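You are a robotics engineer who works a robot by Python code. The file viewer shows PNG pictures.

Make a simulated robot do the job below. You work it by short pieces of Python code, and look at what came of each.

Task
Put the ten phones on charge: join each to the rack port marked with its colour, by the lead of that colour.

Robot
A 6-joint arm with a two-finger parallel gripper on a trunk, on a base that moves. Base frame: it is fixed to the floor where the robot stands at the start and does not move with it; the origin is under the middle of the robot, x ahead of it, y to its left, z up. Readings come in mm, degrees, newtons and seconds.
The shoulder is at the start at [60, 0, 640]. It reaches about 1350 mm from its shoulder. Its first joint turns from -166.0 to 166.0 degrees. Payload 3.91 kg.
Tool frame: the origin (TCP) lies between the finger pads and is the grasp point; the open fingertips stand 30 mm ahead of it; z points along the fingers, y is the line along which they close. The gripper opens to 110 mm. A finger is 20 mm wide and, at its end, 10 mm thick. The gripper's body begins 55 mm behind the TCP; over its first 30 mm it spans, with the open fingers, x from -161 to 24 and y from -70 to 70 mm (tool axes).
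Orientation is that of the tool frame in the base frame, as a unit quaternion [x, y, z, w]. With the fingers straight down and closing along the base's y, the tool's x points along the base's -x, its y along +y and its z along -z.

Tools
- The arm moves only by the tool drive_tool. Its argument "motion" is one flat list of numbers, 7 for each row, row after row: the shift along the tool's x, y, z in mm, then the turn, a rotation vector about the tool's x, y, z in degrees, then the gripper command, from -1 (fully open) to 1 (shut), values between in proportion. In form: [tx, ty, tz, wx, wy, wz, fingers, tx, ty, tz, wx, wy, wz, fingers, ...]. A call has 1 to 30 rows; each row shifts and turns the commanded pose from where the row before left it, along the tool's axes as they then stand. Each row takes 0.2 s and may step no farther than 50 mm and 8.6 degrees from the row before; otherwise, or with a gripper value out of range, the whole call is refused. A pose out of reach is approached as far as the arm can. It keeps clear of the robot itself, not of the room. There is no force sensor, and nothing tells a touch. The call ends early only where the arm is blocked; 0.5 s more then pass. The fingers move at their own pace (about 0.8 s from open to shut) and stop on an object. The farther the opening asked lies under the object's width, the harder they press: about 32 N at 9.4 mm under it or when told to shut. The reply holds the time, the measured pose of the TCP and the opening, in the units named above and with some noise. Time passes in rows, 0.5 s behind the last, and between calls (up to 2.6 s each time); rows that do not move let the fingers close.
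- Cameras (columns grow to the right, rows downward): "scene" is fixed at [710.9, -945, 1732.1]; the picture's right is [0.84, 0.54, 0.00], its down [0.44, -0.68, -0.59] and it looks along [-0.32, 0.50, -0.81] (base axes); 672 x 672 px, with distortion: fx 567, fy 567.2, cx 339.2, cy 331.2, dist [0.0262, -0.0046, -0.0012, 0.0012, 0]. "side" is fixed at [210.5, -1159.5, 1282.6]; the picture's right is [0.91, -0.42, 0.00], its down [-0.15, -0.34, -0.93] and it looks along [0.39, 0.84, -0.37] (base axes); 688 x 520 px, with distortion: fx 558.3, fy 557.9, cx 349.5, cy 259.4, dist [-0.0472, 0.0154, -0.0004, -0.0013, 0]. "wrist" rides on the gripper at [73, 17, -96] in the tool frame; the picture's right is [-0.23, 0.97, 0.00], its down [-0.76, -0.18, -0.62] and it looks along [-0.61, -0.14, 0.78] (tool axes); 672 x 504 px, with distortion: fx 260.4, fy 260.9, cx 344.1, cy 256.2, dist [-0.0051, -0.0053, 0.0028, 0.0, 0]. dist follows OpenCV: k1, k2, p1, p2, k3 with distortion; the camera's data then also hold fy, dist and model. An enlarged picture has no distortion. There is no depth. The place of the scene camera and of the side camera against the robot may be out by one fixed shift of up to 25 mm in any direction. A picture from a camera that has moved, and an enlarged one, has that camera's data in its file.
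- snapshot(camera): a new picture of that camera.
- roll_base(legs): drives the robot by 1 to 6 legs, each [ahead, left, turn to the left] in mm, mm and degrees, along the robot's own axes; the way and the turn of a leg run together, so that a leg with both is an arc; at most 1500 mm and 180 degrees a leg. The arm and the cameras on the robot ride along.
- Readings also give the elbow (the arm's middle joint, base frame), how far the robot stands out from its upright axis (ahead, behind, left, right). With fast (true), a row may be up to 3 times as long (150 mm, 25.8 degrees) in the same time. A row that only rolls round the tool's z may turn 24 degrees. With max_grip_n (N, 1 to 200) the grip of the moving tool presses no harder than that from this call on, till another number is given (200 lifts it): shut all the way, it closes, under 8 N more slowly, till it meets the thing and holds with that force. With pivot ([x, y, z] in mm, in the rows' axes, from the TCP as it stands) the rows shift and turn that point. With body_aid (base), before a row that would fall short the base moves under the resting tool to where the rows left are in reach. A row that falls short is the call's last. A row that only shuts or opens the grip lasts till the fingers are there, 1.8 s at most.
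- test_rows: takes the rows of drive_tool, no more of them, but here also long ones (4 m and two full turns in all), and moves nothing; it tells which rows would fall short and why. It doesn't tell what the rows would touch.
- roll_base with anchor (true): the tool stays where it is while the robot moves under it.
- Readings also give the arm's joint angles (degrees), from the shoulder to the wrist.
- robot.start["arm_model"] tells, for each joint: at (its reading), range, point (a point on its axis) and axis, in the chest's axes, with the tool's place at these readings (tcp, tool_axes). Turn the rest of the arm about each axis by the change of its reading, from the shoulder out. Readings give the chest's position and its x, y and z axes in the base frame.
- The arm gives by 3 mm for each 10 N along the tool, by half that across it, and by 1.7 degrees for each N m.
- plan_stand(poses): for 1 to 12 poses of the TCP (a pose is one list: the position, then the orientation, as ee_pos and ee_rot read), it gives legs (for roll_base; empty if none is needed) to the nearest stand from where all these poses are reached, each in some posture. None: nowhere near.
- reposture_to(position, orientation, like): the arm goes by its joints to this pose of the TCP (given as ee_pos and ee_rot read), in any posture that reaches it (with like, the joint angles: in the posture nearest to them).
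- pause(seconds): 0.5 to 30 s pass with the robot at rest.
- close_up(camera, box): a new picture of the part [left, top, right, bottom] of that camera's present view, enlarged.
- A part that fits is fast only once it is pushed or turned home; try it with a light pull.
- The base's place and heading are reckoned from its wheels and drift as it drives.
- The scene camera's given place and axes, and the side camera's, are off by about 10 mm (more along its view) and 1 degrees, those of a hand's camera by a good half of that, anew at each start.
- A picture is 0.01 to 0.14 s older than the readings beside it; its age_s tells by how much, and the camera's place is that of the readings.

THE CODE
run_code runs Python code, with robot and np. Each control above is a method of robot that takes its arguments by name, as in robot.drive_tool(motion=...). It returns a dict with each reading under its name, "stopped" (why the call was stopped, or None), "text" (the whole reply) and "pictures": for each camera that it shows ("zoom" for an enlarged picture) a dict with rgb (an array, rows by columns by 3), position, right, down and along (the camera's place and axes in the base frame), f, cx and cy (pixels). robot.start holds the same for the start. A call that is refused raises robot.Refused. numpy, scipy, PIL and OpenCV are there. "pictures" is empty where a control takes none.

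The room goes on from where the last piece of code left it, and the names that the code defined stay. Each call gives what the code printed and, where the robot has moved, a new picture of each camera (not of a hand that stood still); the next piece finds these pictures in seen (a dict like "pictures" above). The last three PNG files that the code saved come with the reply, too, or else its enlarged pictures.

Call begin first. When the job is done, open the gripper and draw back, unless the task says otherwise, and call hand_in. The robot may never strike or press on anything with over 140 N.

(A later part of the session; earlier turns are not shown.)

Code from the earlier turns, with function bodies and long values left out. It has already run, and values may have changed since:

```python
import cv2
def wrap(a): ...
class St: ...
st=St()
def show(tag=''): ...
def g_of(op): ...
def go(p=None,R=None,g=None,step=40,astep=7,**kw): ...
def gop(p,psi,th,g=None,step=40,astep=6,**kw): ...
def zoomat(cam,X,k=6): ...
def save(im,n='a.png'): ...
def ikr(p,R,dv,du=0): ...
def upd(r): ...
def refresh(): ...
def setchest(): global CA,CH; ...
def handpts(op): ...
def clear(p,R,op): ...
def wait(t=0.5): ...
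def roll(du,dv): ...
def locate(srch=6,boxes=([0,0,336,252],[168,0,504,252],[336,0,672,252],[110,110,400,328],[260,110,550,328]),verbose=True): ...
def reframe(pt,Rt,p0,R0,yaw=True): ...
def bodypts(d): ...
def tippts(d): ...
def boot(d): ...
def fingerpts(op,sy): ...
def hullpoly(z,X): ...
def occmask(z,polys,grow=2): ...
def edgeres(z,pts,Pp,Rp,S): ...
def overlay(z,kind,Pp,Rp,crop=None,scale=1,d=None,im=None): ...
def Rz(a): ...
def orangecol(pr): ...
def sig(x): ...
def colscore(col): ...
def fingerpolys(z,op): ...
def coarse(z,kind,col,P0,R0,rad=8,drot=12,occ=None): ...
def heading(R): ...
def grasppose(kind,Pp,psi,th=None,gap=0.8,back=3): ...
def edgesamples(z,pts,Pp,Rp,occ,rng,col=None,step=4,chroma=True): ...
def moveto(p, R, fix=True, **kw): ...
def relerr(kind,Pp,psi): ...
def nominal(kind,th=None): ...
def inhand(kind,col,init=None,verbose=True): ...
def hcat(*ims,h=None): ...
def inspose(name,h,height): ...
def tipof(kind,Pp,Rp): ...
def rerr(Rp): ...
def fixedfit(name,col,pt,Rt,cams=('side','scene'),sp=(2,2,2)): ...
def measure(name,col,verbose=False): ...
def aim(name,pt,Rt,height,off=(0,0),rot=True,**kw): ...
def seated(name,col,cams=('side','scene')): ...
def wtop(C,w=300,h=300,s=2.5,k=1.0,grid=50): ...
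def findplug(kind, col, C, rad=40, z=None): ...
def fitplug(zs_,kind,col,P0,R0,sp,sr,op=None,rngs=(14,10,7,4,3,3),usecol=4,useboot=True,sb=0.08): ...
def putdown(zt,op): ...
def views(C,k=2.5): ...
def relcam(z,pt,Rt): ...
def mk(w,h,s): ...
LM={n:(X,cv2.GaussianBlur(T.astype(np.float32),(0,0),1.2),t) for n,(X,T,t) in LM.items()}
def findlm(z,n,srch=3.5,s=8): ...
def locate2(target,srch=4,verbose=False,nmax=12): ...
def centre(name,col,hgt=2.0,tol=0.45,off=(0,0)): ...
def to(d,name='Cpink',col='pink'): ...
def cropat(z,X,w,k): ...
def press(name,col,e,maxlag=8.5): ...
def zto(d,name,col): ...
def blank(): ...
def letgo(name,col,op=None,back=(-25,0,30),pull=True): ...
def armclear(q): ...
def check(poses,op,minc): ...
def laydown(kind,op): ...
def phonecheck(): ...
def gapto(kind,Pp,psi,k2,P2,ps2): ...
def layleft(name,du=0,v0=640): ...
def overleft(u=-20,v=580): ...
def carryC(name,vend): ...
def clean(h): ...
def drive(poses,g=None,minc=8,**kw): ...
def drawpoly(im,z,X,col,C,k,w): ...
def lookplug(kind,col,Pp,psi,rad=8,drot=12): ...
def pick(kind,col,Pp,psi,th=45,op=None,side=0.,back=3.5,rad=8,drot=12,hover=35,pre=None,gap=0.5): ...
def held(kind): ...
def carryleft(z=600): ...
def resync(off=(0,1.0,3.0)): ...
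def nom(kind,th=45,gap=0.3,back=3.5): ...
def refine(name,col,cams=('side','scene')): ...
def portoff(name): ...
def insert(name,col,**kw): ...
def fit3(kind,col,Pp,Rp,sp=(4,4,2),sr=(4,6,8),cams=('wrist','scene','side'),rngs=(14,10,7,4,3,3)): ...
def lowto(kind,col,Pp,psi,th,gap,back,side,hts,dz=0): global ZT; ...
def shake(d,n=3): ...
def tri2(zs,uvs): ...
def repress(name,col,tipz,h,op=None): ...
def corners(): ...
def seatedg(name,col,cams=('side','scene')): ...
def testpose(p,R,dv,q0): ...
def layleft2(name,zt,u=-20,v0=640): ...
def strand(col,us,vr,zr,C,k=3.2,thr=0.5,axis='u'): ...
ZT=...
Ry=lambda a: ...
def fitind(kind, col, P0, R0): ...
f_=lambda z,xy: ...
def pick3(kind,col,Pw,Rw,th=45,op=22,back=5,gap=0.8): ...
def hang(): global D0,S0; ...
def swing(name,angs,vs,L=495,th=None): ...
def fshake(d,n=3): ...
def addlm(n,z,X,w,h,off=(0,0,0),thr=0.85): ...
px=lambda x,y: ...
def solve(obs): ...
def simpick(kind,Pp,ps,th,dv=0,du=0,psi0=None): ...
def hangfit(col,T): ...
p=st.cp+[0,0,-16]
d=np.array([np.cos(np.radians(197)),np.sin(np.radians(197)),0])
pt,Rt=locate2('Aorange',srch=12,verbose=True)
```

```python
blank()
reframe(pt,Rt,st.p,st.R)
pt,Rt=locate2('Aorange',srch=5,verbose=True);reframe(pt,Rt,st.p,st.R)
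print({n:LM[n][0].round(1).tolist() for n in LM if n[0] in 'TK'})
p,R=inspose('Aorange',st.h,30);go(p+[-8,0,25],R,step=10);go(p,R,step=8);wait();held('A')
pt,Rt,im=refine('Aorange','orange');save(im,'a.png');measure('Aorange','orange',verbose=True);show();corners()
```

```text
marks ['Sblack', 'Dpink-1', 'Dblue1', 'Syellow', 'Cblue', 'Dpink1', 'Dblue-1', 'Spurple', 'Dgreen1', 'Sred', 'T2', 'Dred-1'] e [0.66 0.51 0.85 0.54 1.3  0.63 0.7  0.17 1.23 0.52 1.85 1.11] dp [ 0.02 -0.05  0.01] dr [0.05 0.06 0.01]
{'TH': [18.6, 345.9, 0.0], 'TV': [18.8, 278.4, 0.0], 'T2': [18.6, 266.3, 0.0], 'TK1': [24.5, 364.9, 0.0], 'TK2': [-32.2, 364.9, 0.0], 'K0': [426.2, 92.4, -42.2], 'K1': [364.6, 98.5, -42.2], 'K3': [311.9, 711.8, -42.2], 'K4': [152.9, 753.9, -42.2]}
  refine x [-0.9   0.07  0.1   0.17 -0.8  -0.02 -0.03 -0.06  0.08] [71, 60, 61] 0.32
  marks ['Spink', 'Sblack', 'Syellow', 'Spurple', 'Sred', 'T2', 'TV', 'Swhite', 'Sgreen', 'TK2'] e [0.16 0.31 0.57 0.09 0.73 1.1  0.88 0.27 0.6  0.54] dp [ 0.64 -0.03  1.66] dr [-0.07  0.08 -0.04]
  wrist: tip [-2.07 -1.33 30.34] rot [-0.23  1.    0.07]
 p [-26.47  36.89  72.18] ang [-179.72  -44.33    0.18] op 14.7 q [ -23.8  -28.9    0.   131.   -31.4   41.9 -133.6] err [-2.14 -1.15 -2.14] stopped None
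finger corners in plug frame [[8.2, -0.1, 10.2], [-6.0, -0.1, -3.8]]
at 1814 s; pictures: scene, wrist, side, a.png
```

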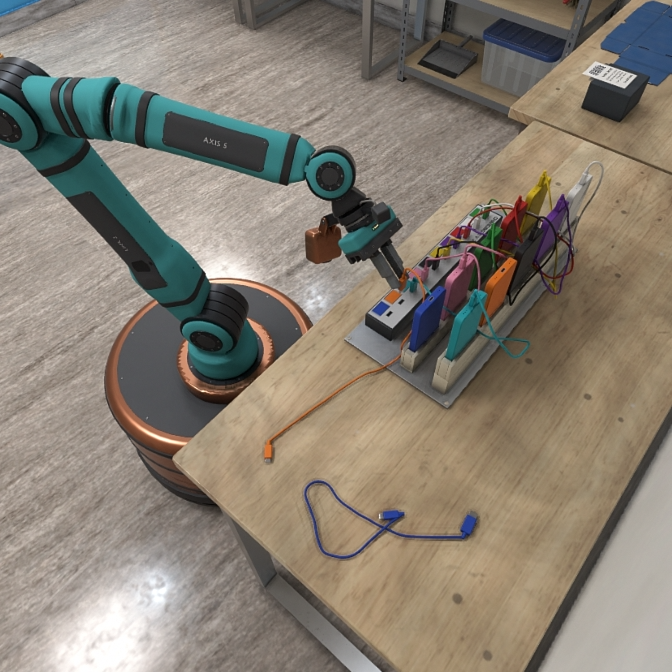

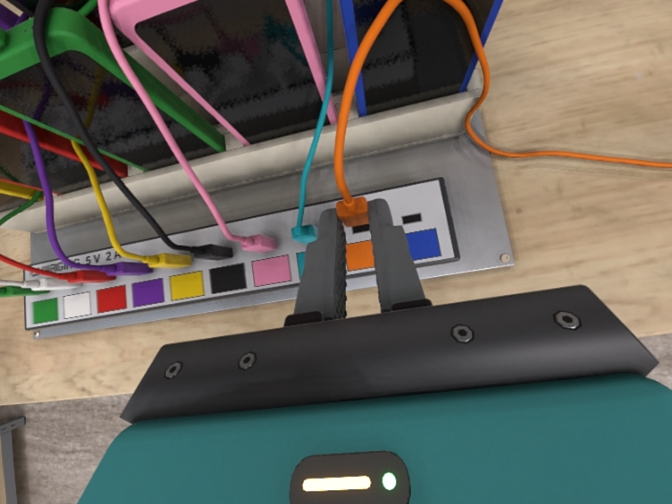

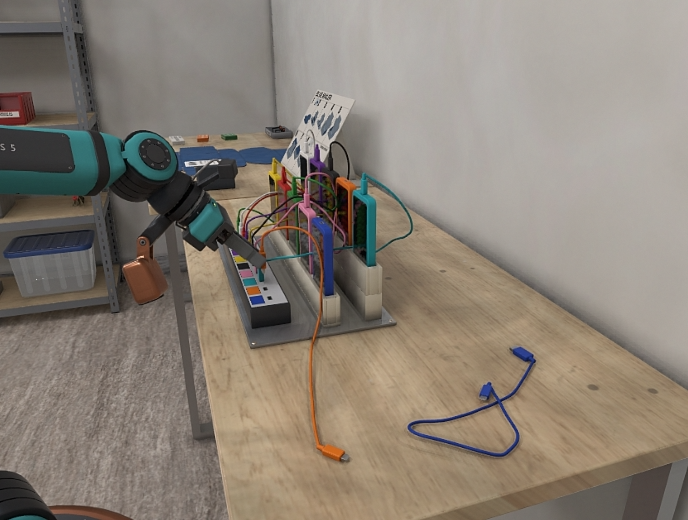

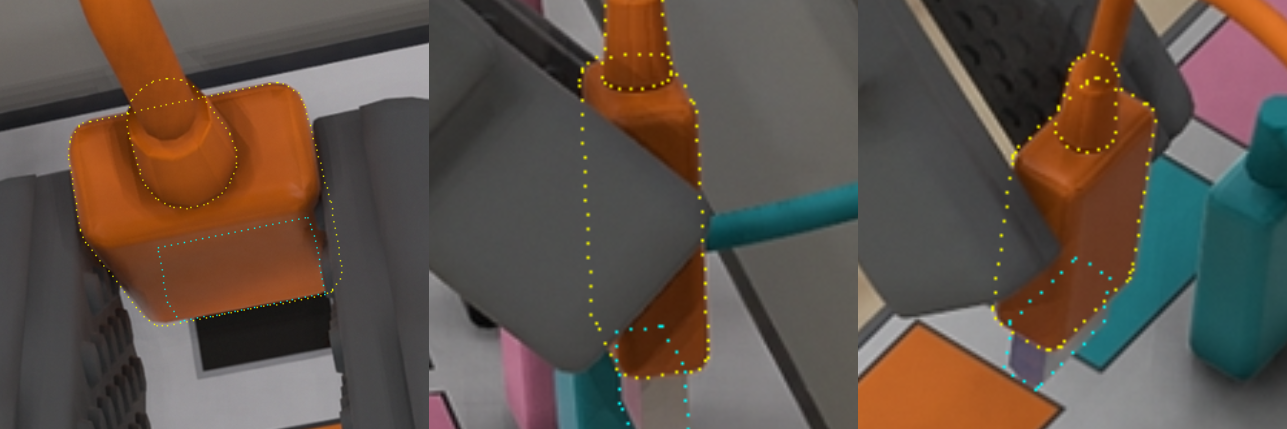

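```python
blank()
print(LM['TK1'][1].shape,LM['TK1'][2],LM['Sblue'][1].shape,LM['Sblue'][0])
pt,Rt=locate2('Aorange')
ims=[]
for n,X in(('TK3',[24.5,-22.9,0]),('TK4',[-32.2,-22.9,0])):
    z=relcam(zoomat('wrist',np.array(X)+st.p-pt,3.2),pt,Rt)
    addlm(n,z,X,LM['TK1'][1].shape[1]/8,LM['TK1'][1].shape[0]/8,thr=LM['TK1'][2]);ims.append(LM[n][1])
ims+= [LM['TK1'][1],LM['TK2'][1]]
t=np.hstack(ims).astype(np.uint8);save(cv2.resize(np.dstack([t]*3),None,fx=3,fy=3),'b.png')
measure('Aorange','orange',verbose=True)
```

```text
(56, 56) 0.85 (192, 280, 3) [-20.2   0.    0. ]
  marks ['TK3', 'TK4', 'Spink', 'Sblack', 'Syellow', 'Spurple', 'Sred', 'T2', 'TV', 'Swhite', 'Sgreen', 'TK2'] e [0.2  0.22 0.15 0.34 0.54 0.08 0.72 1.12 0.9  0.27 0.62 0.49] dp [ 0.63 -0.03  1.68] dr [-0.07  0.08 -0.04]
  wrist: tip [-2.08 -1.33 30.37] rot [-0.24  0.99  0.07]
at 1814 s; pictures: a.png, b.png
```

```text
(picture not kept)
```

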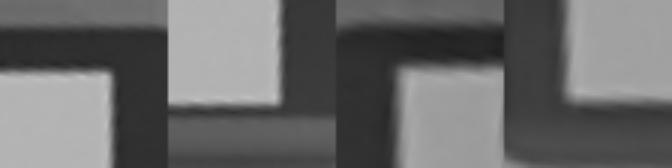

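```python
blank()
im=insert('Aorange','orange');save(im,'a.png');show()
```

```text
wrist: tip [-2.08 -1.33 30.37] rot [-0.24  0.99  0.07]
  wrist: tip [-0.29  0.43  8.76] rot [0.4  0.22 0.02]
  wrist: tip [-0.35  0.52  2.97] rot [0.37 0.2  0.03]
cmd -5.0  wrist: tip [-0.3   0.31 -2.29] rot [ 0.46 -0.05  0.03]
cmd -12.0  wrist: tip [-0.28  0.02 -7.92] rot [ 0.45 -0.34  0.06]
cmd -14.0  wrist: tip [-0.28  0.01 -8.84] rot [ 0.44 -0.46  0.06]
cmd -16.0  wrist: tip [-0.23  0.01 -8.96] rot [ 0.46 -0.78  0.07]
cmd -7.3  wrist: tip [-0.31  0.01 -8.95] rot [0.3  0.57 0.02]
seated? Aorange tip [ 0.03  0.47 -9.18] rot [ 0.45 -0.52  0.32] 188 0.25
 p [-61.27  37.88  71.24] ang [-179.74  -45.12   -0.33] op 22.7 q [ -27.8  -32.4    0.   133.2  -33.7   44.4 -129.2] err [-1.56 -0.91 -0.19] stopped None
at 1828 s; pictures: scene, wrist, side, a.png
```

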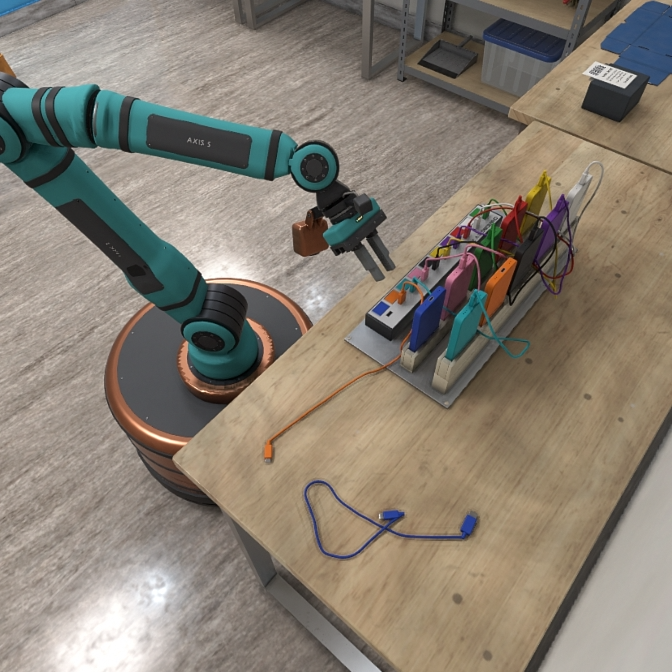

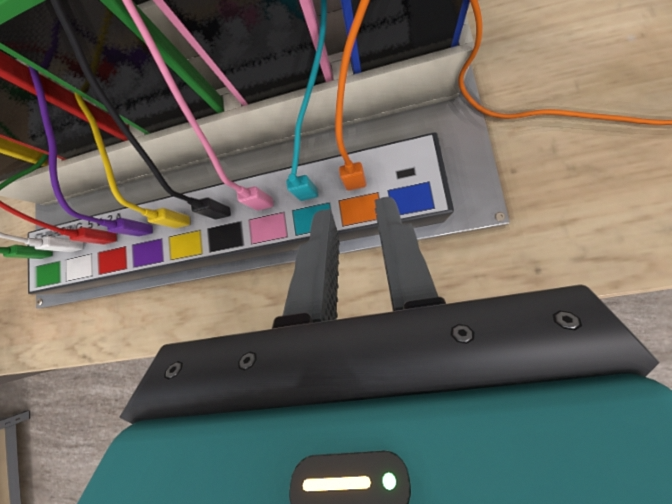

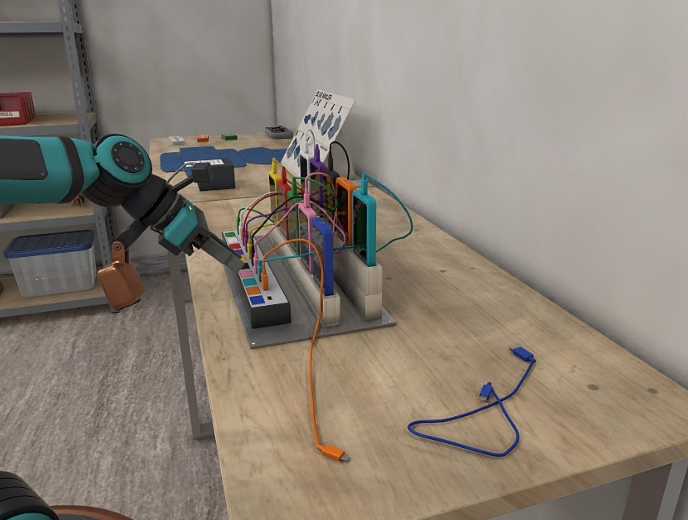

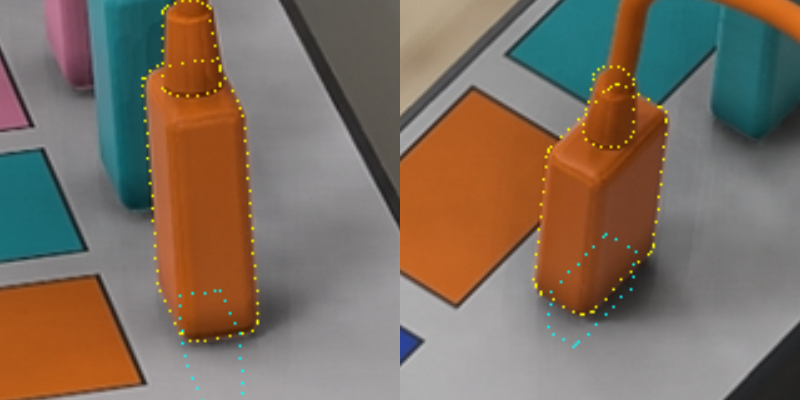

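```python
blank()
z=zoomat('scene',np.array([10,-330,ZT]),4);Pp,ps=findplug('C','orange',[10,-330],40,z);ps=wrap(ps)
gop([-70,40,200],180,-30,g=g_of(19));gop([-50,-200,200],45,0);
p,R=grasppose('C',Pp,ps,25,0.5,5);gop(p+[0,0,90],ps,25);wait();show()
Pp,ps2=findplug('C','orange',Pp,20);Pp,ps,im=lookplug('C','orange',Pp,wrap(ps2));save(im,'a.png')
```

```text
find C orange [   4.5 -337.   -38.2] 312 0.64
 p [  -2.53 -329.75   78.95] ang [-47.88  24.87  -0.09] op 18.6 q [ 28.8 -18.8   0.  119.8 -12.4  56.7  29.9] err [-1.08  0.65 -0.64] stopped None
find C orange [   4.5 -337.   -38.2] 312 0.70
look C orange [   4.15 -337.29  -38.2 ] psi -48.7 score 0.63 122 0.4 bias -0.07
at 1839 s; pictures: scene, wrist, side, a.png
```

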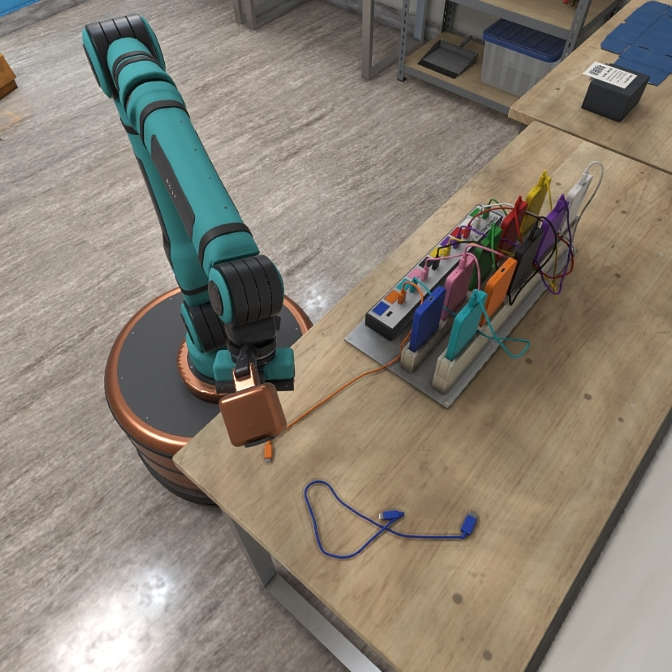

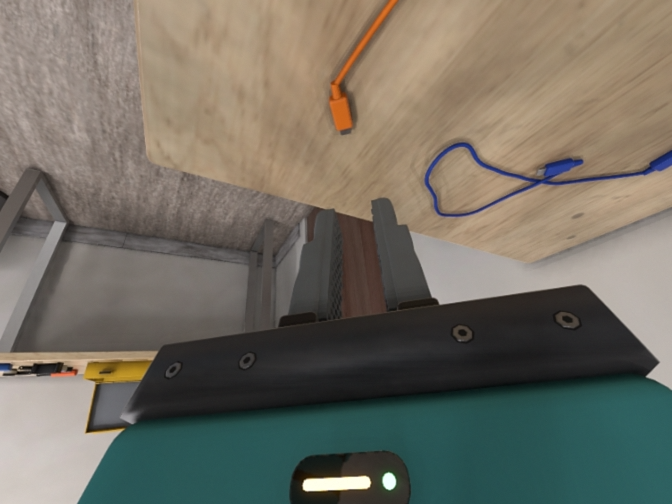

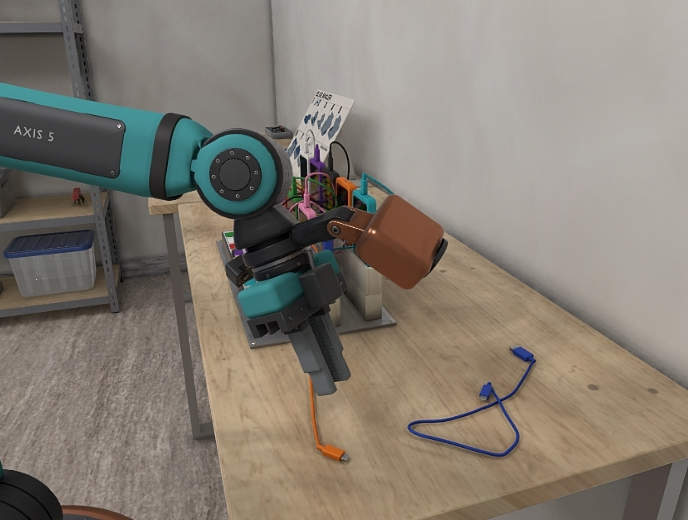

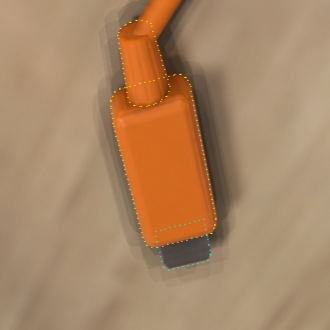

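```python
blank()
im=pick('C','orange',Pp,ps,th=45,back=5);save(im,'a.png');show();corners()
```

```text
look C orange [   4.83 -338.23  -38.32] psi -48.3 score 0.57 99 0.32 bias -0.07
look C orange [   8.   -342.65  -38.09] psi -47.9 score 0.59 87 0.34 bias 0.10
look C orange [   5.52 -338.99  -38.38] psi -48.0 score 0.00 78 0.19 bias -0.08
  to go [-3.75  0.22 -0.53] give 1.3
  opening 11.0
  in hand [-3.11 -0.04 -0.25] [ 0.18  0.45 -0.26]
 p [  -6.3  -328.06   -1.86] ang [-48.04  44.94  -0.1 ] op 11.0 q [ 24.3 -21.9   0.  135.  -40.7  32.7  57.9] err [-2.19 -1.37 -0.86] stopped None
finger corners in plug frame [[11.9, -0.0, 11.2], [-2.1, -0.0, -3.1]]
at 1847 s; pictures: scene, wrist, side, a.png
```

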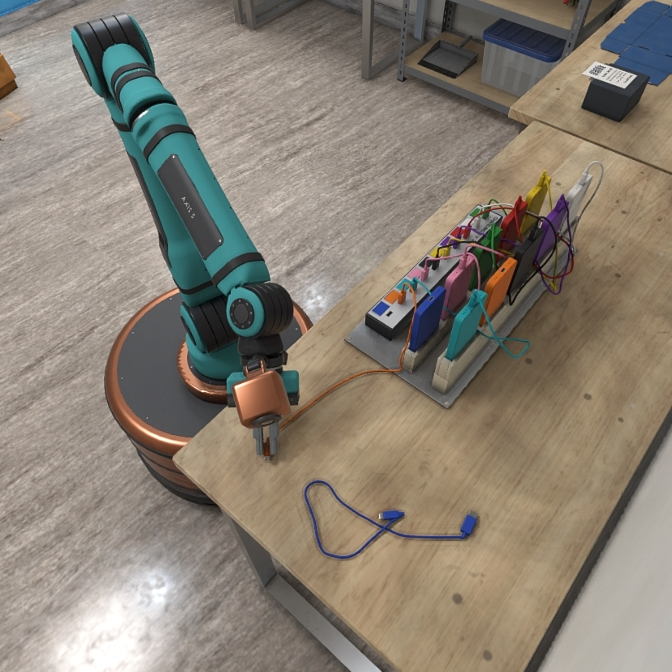

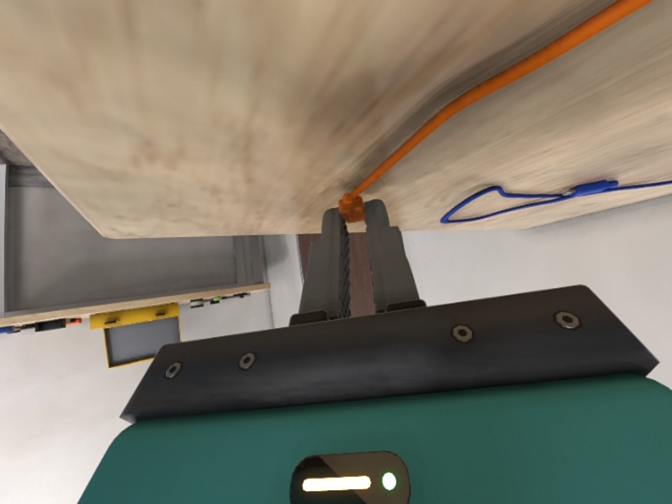

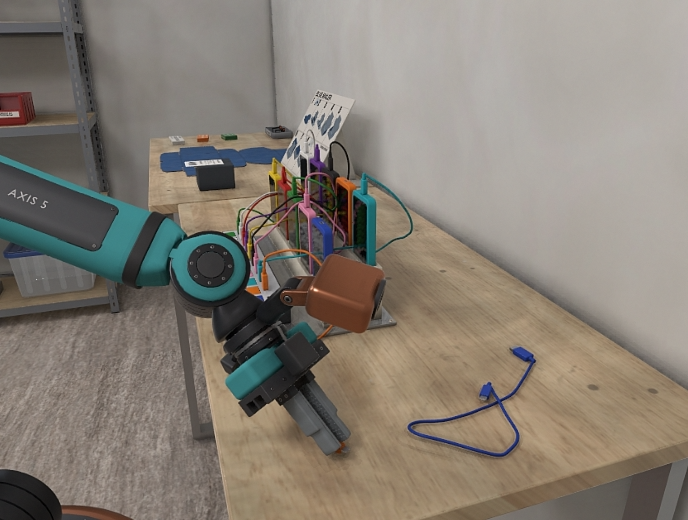

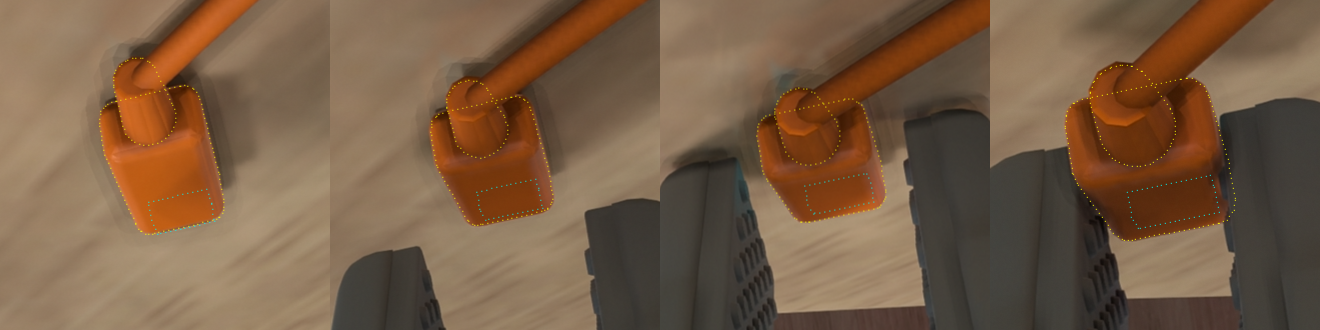

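```python
blank()
gop([-35,-300,80],-50,45,step=15);gop([-45,-170,290],-40,45,step=15);gop([-35,-60,350],45,30,step=15);wait();held('C');show()
save(views(np.array([30,-20,120.]),2.5),'a.png')
```

```text
p [-36.89 -60.85 349.25] ang [45.1  29.99  0.01] op 11.0 q [ 10.  -22.7   0.   94.6  22.2  87.6 -46. ] err [-1.89 -0.85 -0.75] stopped None
at 1858 s; pictures: scene, wrist, side, a.png
```

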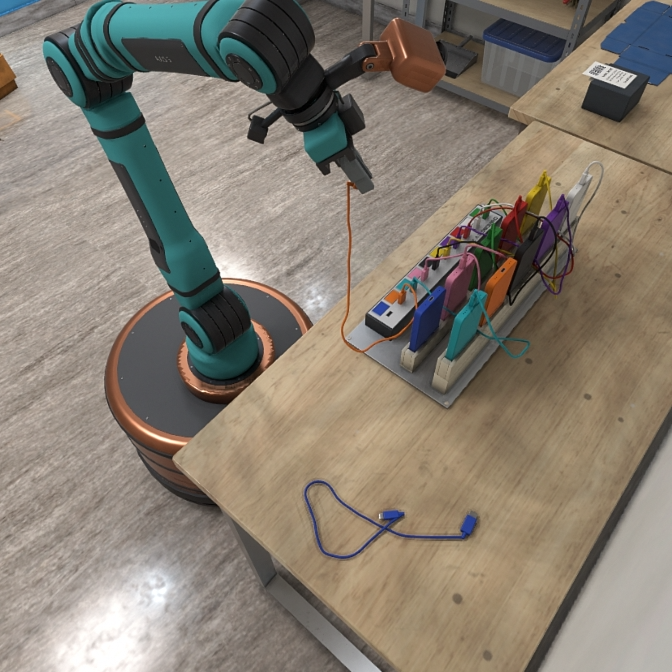

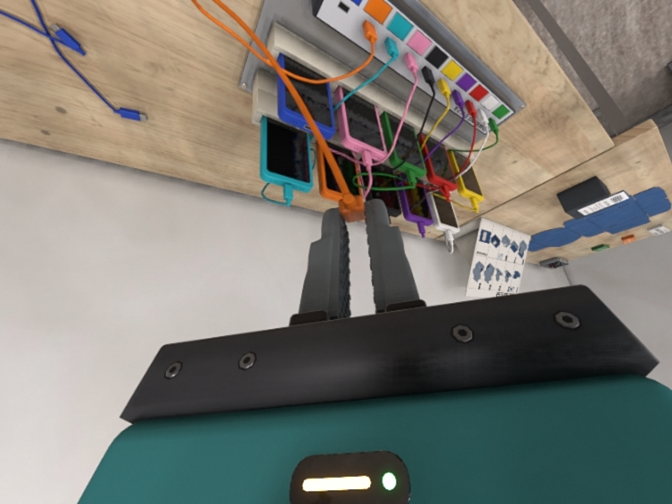

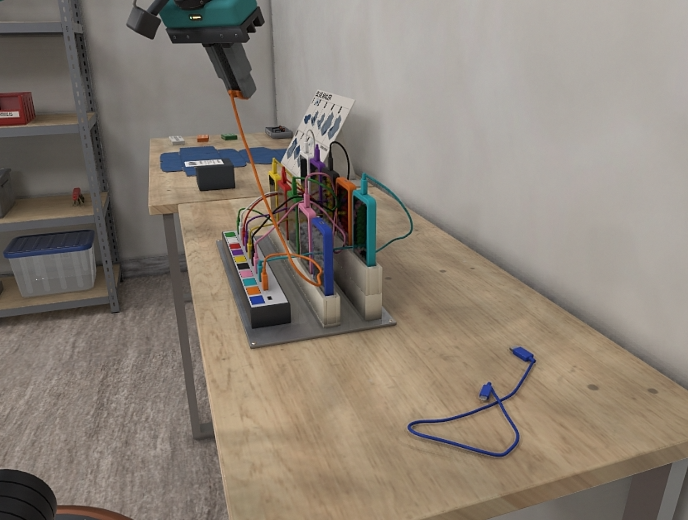

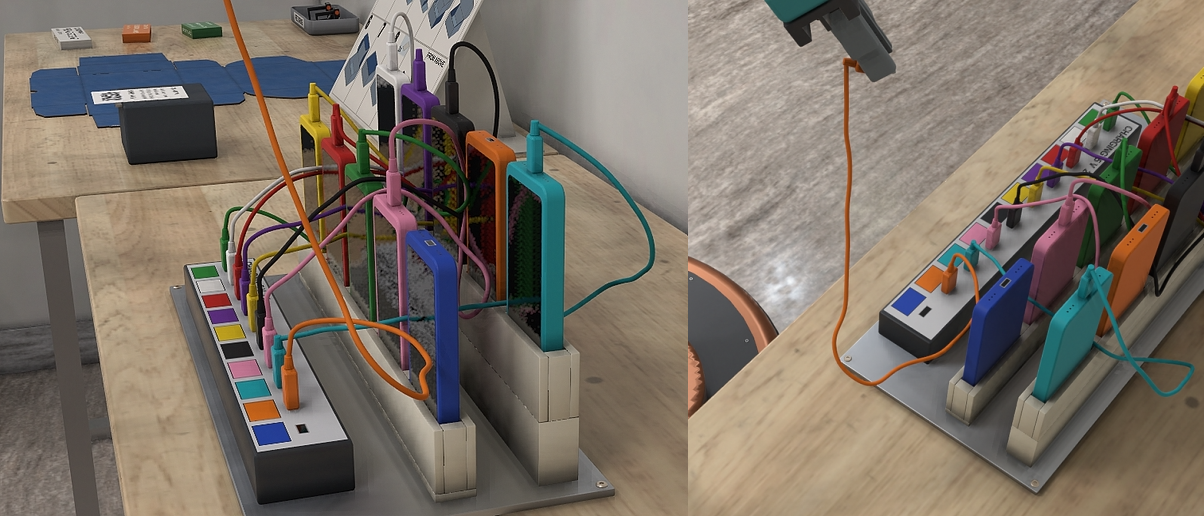

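```python
blank()
gop([-25,-20,335],100,10,step=15);gop([-25,0,320],140,-15,step=15);gop([-20,15,345],180,-45,step=15);gop([-15,30,480],180,-45,step=15);wait();held('C');show()
save(views(np.array([30,20,200.]),2.0),'a.png')
```

```text
p [-14.82  29.17 479.26] ang [179.97 -44.79  -0.02] op 11.0 q [ -21.5  -19.7    0.    81.   -19.4   78.1 -155.4] err [ 0.18 -0.83 -0.74] stopped None
at 1869 s; pictures: scene, wrist, side, a.png
```

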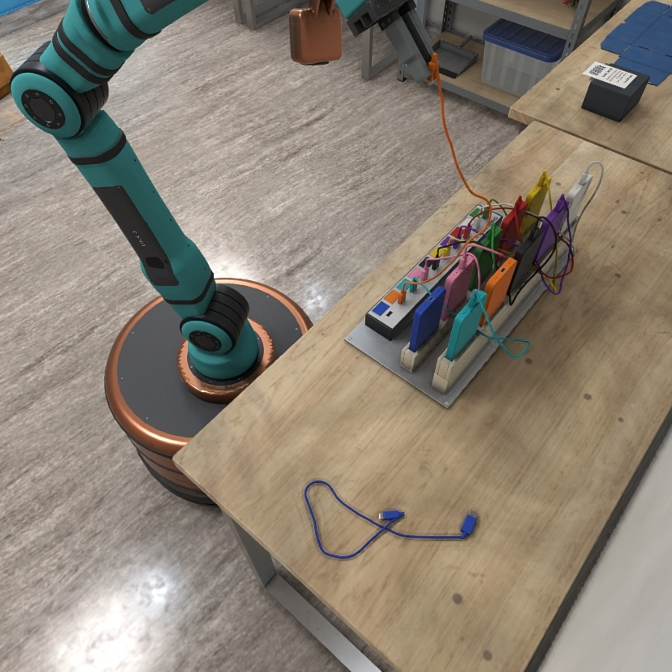

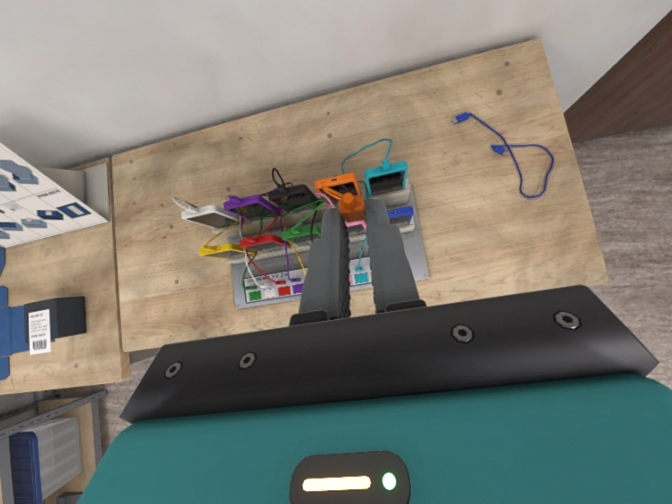

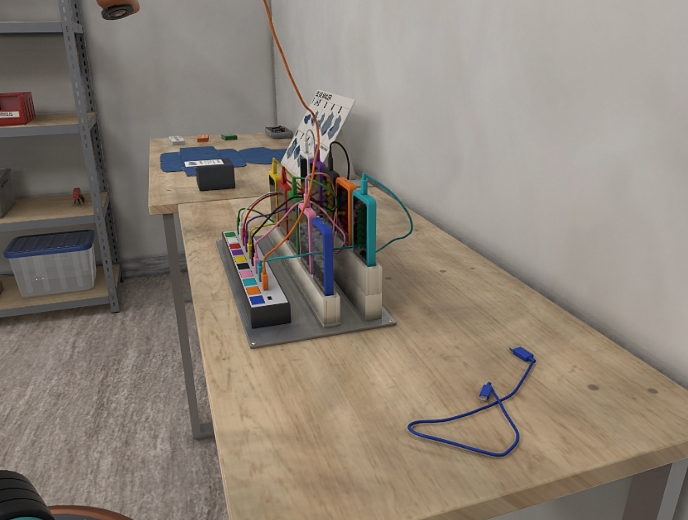

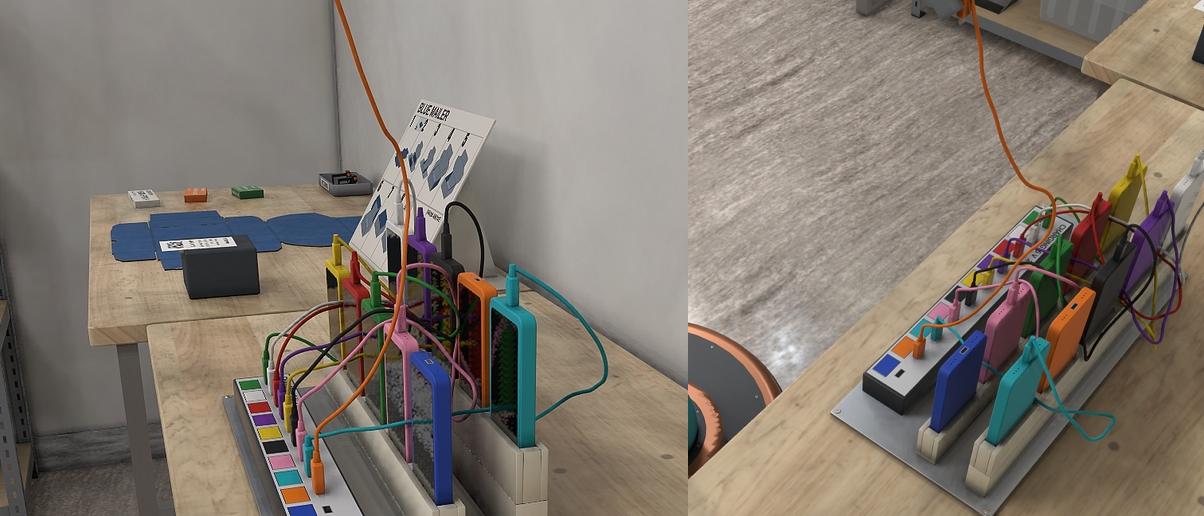

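```python
blank()
swing('orange',[2,20],[25,20],L=500);show()
strand('orange',[30,50,70,90,110],(-40,140),(50,400),[60,40,200],k=2.5)
save(views(np.array([60,30,180.]),2.5),'a.png')
```

```text
p [144.19  18.62 500.36] ang [179.97 -44.72  -0.08] op 11.0 q [ -10.7   -5.5    0.    66.6  -12.    75.6 -164.8] err [-1.64 -1.42 -2.43] stopped None
u 30 (v,z,area) [(61, 67, 237), (21, 91, 4), (-11, 108, 19), (-39, 123, 5)]
u 50 (v,z,area) [(16, 118, 289)]
u 70 (v,z,area) [(30, 139, 88)]
u 90 (v,z,area) [(35, 171, 102)]
u 110 (v,z,area) [(37, 207, 94)]
at 1875 s; pictures: scene, wrist, side, a.png
```

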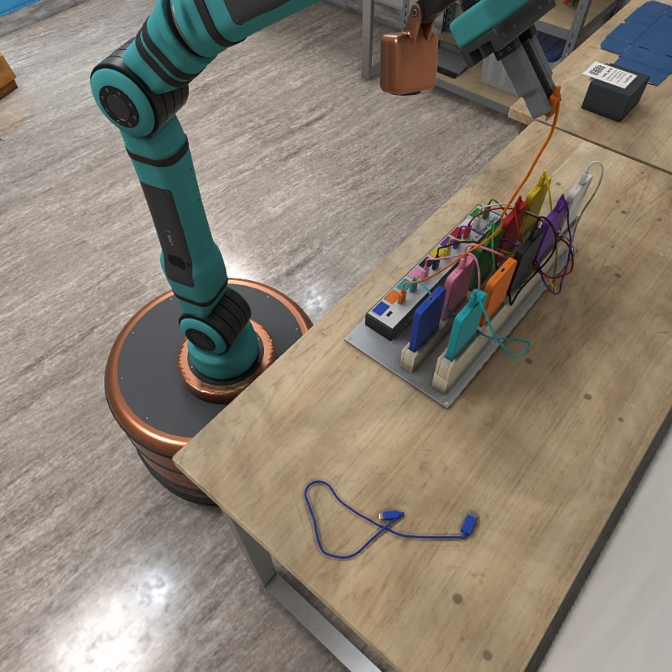

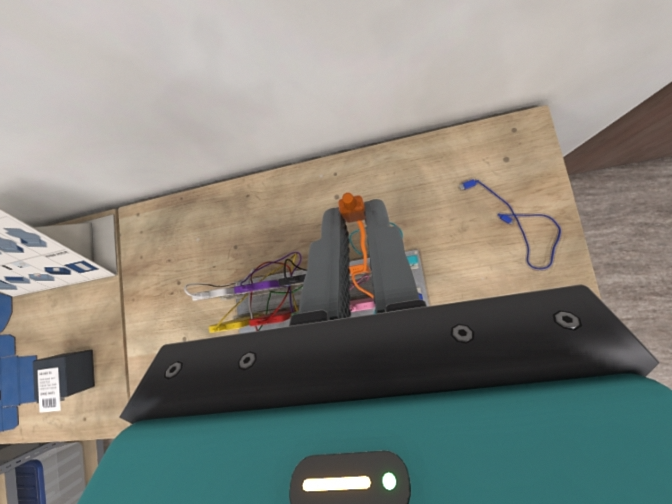

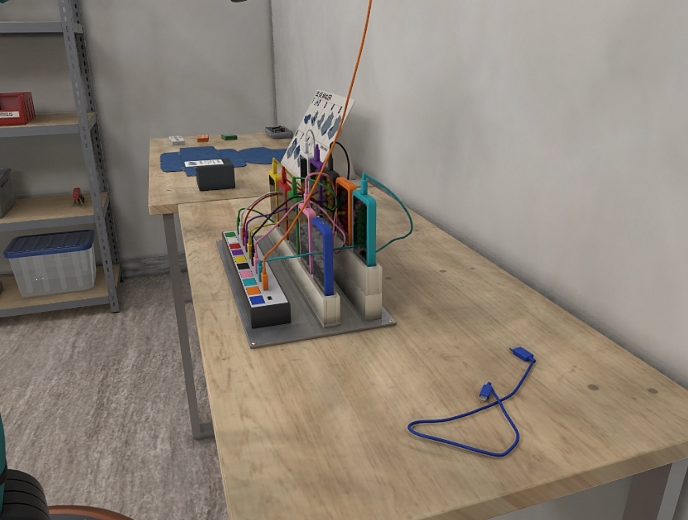

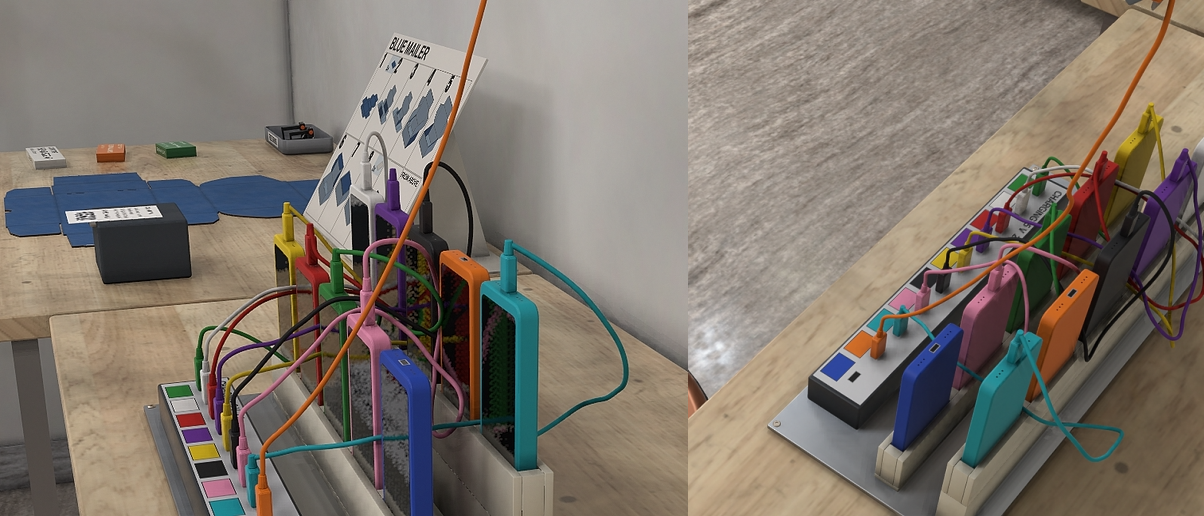

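```python
blank()
gop(st.cp,170,-45)
swing('orange',[30,38],[22,22],L=500);show()
strand('orange',[50,70,86,110,135,156,180,210],(-20,70),(50,350),[110,30,150],k=3)
save(views(np.array([110,30,130.]),3),'a.png')
```

```text
p [280.81  24.   424.2 ] ang [169.95 -44.97   0.34] op 11.0 q [  -9.9    4.2    0.    65.2  -19.4   69.7 -154.2] err [-2.19 -2.39 -2.85] stopped None
u 50 (v,z,area) [(33, 85, 30)]
u 70 (v,z,area) [(30, 102, 28)]
u 86 (v,z,area) []
u 110 (v,z,area) [(30, 133, 100), (11, 147, 7)]
u 135 (v,z,area) [(20, 163, 208)]
u 156 (v,z,area) [(53, 62, 328), (54, 128, 2161)]
u 180 (v,z,area) [(22, 202, 363)]
u 210 (v,z,area) [(39, 224, 210), (4, 249, 4)]
at 1881 s; pictures: scene, wrist, side, a.png
```

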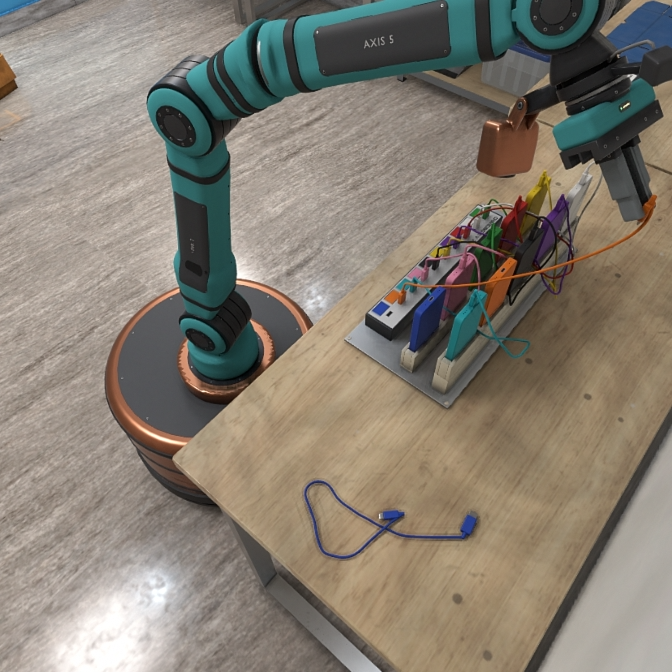

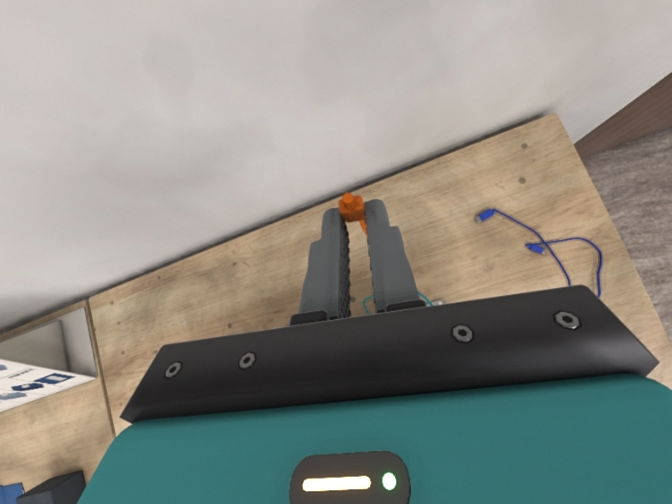

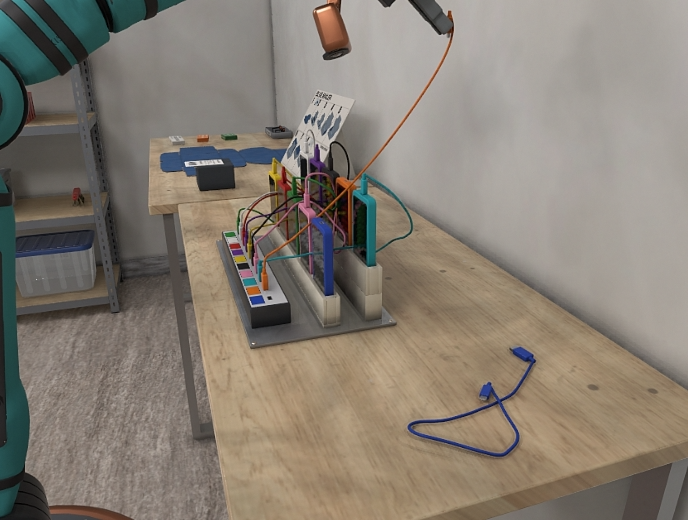

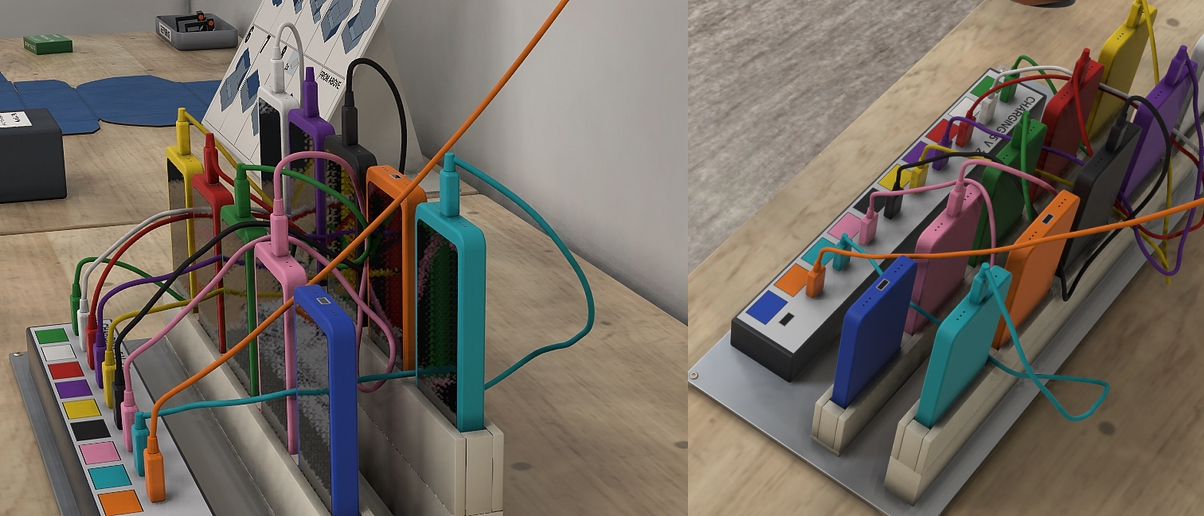

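```python
blank()
swing('orange',[39,47],[34,34],L=497);show()
strand('orange',[70,110,135,180,210,240],(-20,70),(50,350),[150,30,150],k=3)
save(views(np.array([130,30,130.]),3),'a.png')
```

```text
p [335.84  38.18 368.7 ] ang [169.87 -44.9    0.3 ] op 11.0 q [  -9.6    7.8    0.    67.   -20.    64.4 -152.5] err [-2.95 -0.21 -3.49] stopped None
u 70 (v,z,area) []
u 110 (v,z,area) [(32, 110, 38)]
u 135 (v,z,area) [(-9, 166, 113)]
u 180 (v,z,area) [(16, 163, 150), (-17, 182, 22)]
u 210 (v,z,area) [(49, 167, 45)]
u 240 (v,z,area) [(44, 193, 52)]
at 1884 s; pictures: scene, wrist, side, a.png
```

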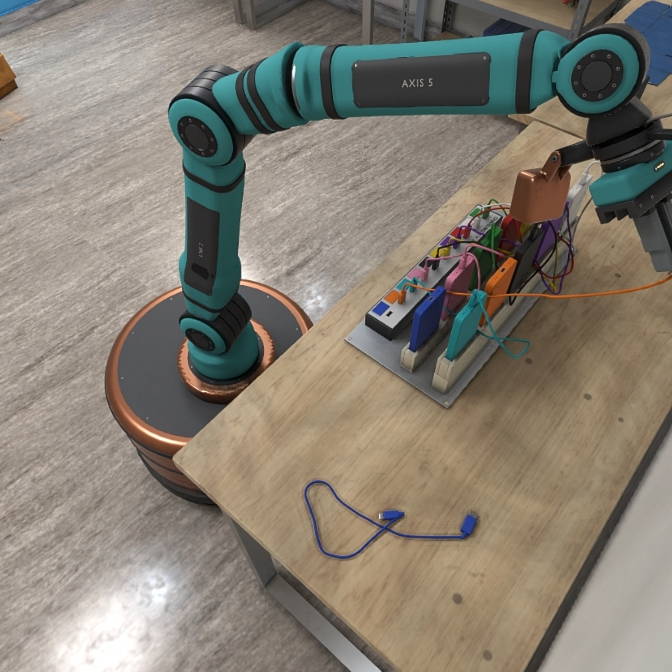

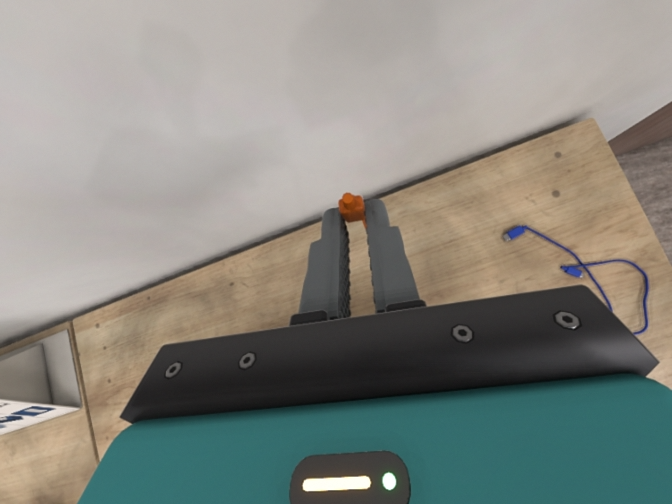

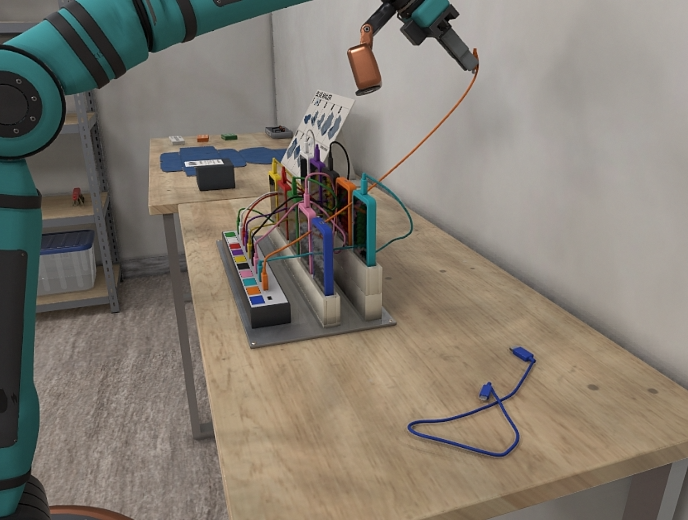

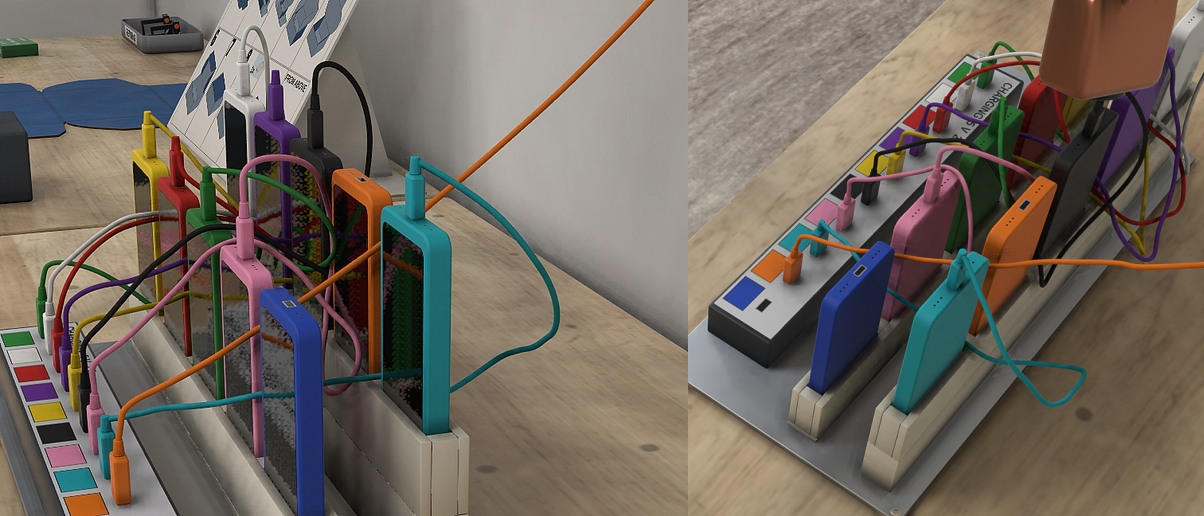

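```python
blank()
gop([300,65,305],175,-45,step=10);gop([230,79,275],180,-45,step=10);wait();held('C')
p,R=inspose('Corange',st.h,45);print(p);go(p,R,step=10);wait();show()
save(views(np.array([170,60,150.]),3),'a.png')
```

```text
[131.11  79.04 241.75]
 p [129.8   78.61 240.97] ang [179.87 -44.12   0.01] op 11.0 q [ -18.5  -13.3    0.   102.5  -21.9   51.3 -147.7] err [-1.3  -0.43 -0.77] stopped None
at 1893 s; pictures: scene, wrist, side, a.png
```

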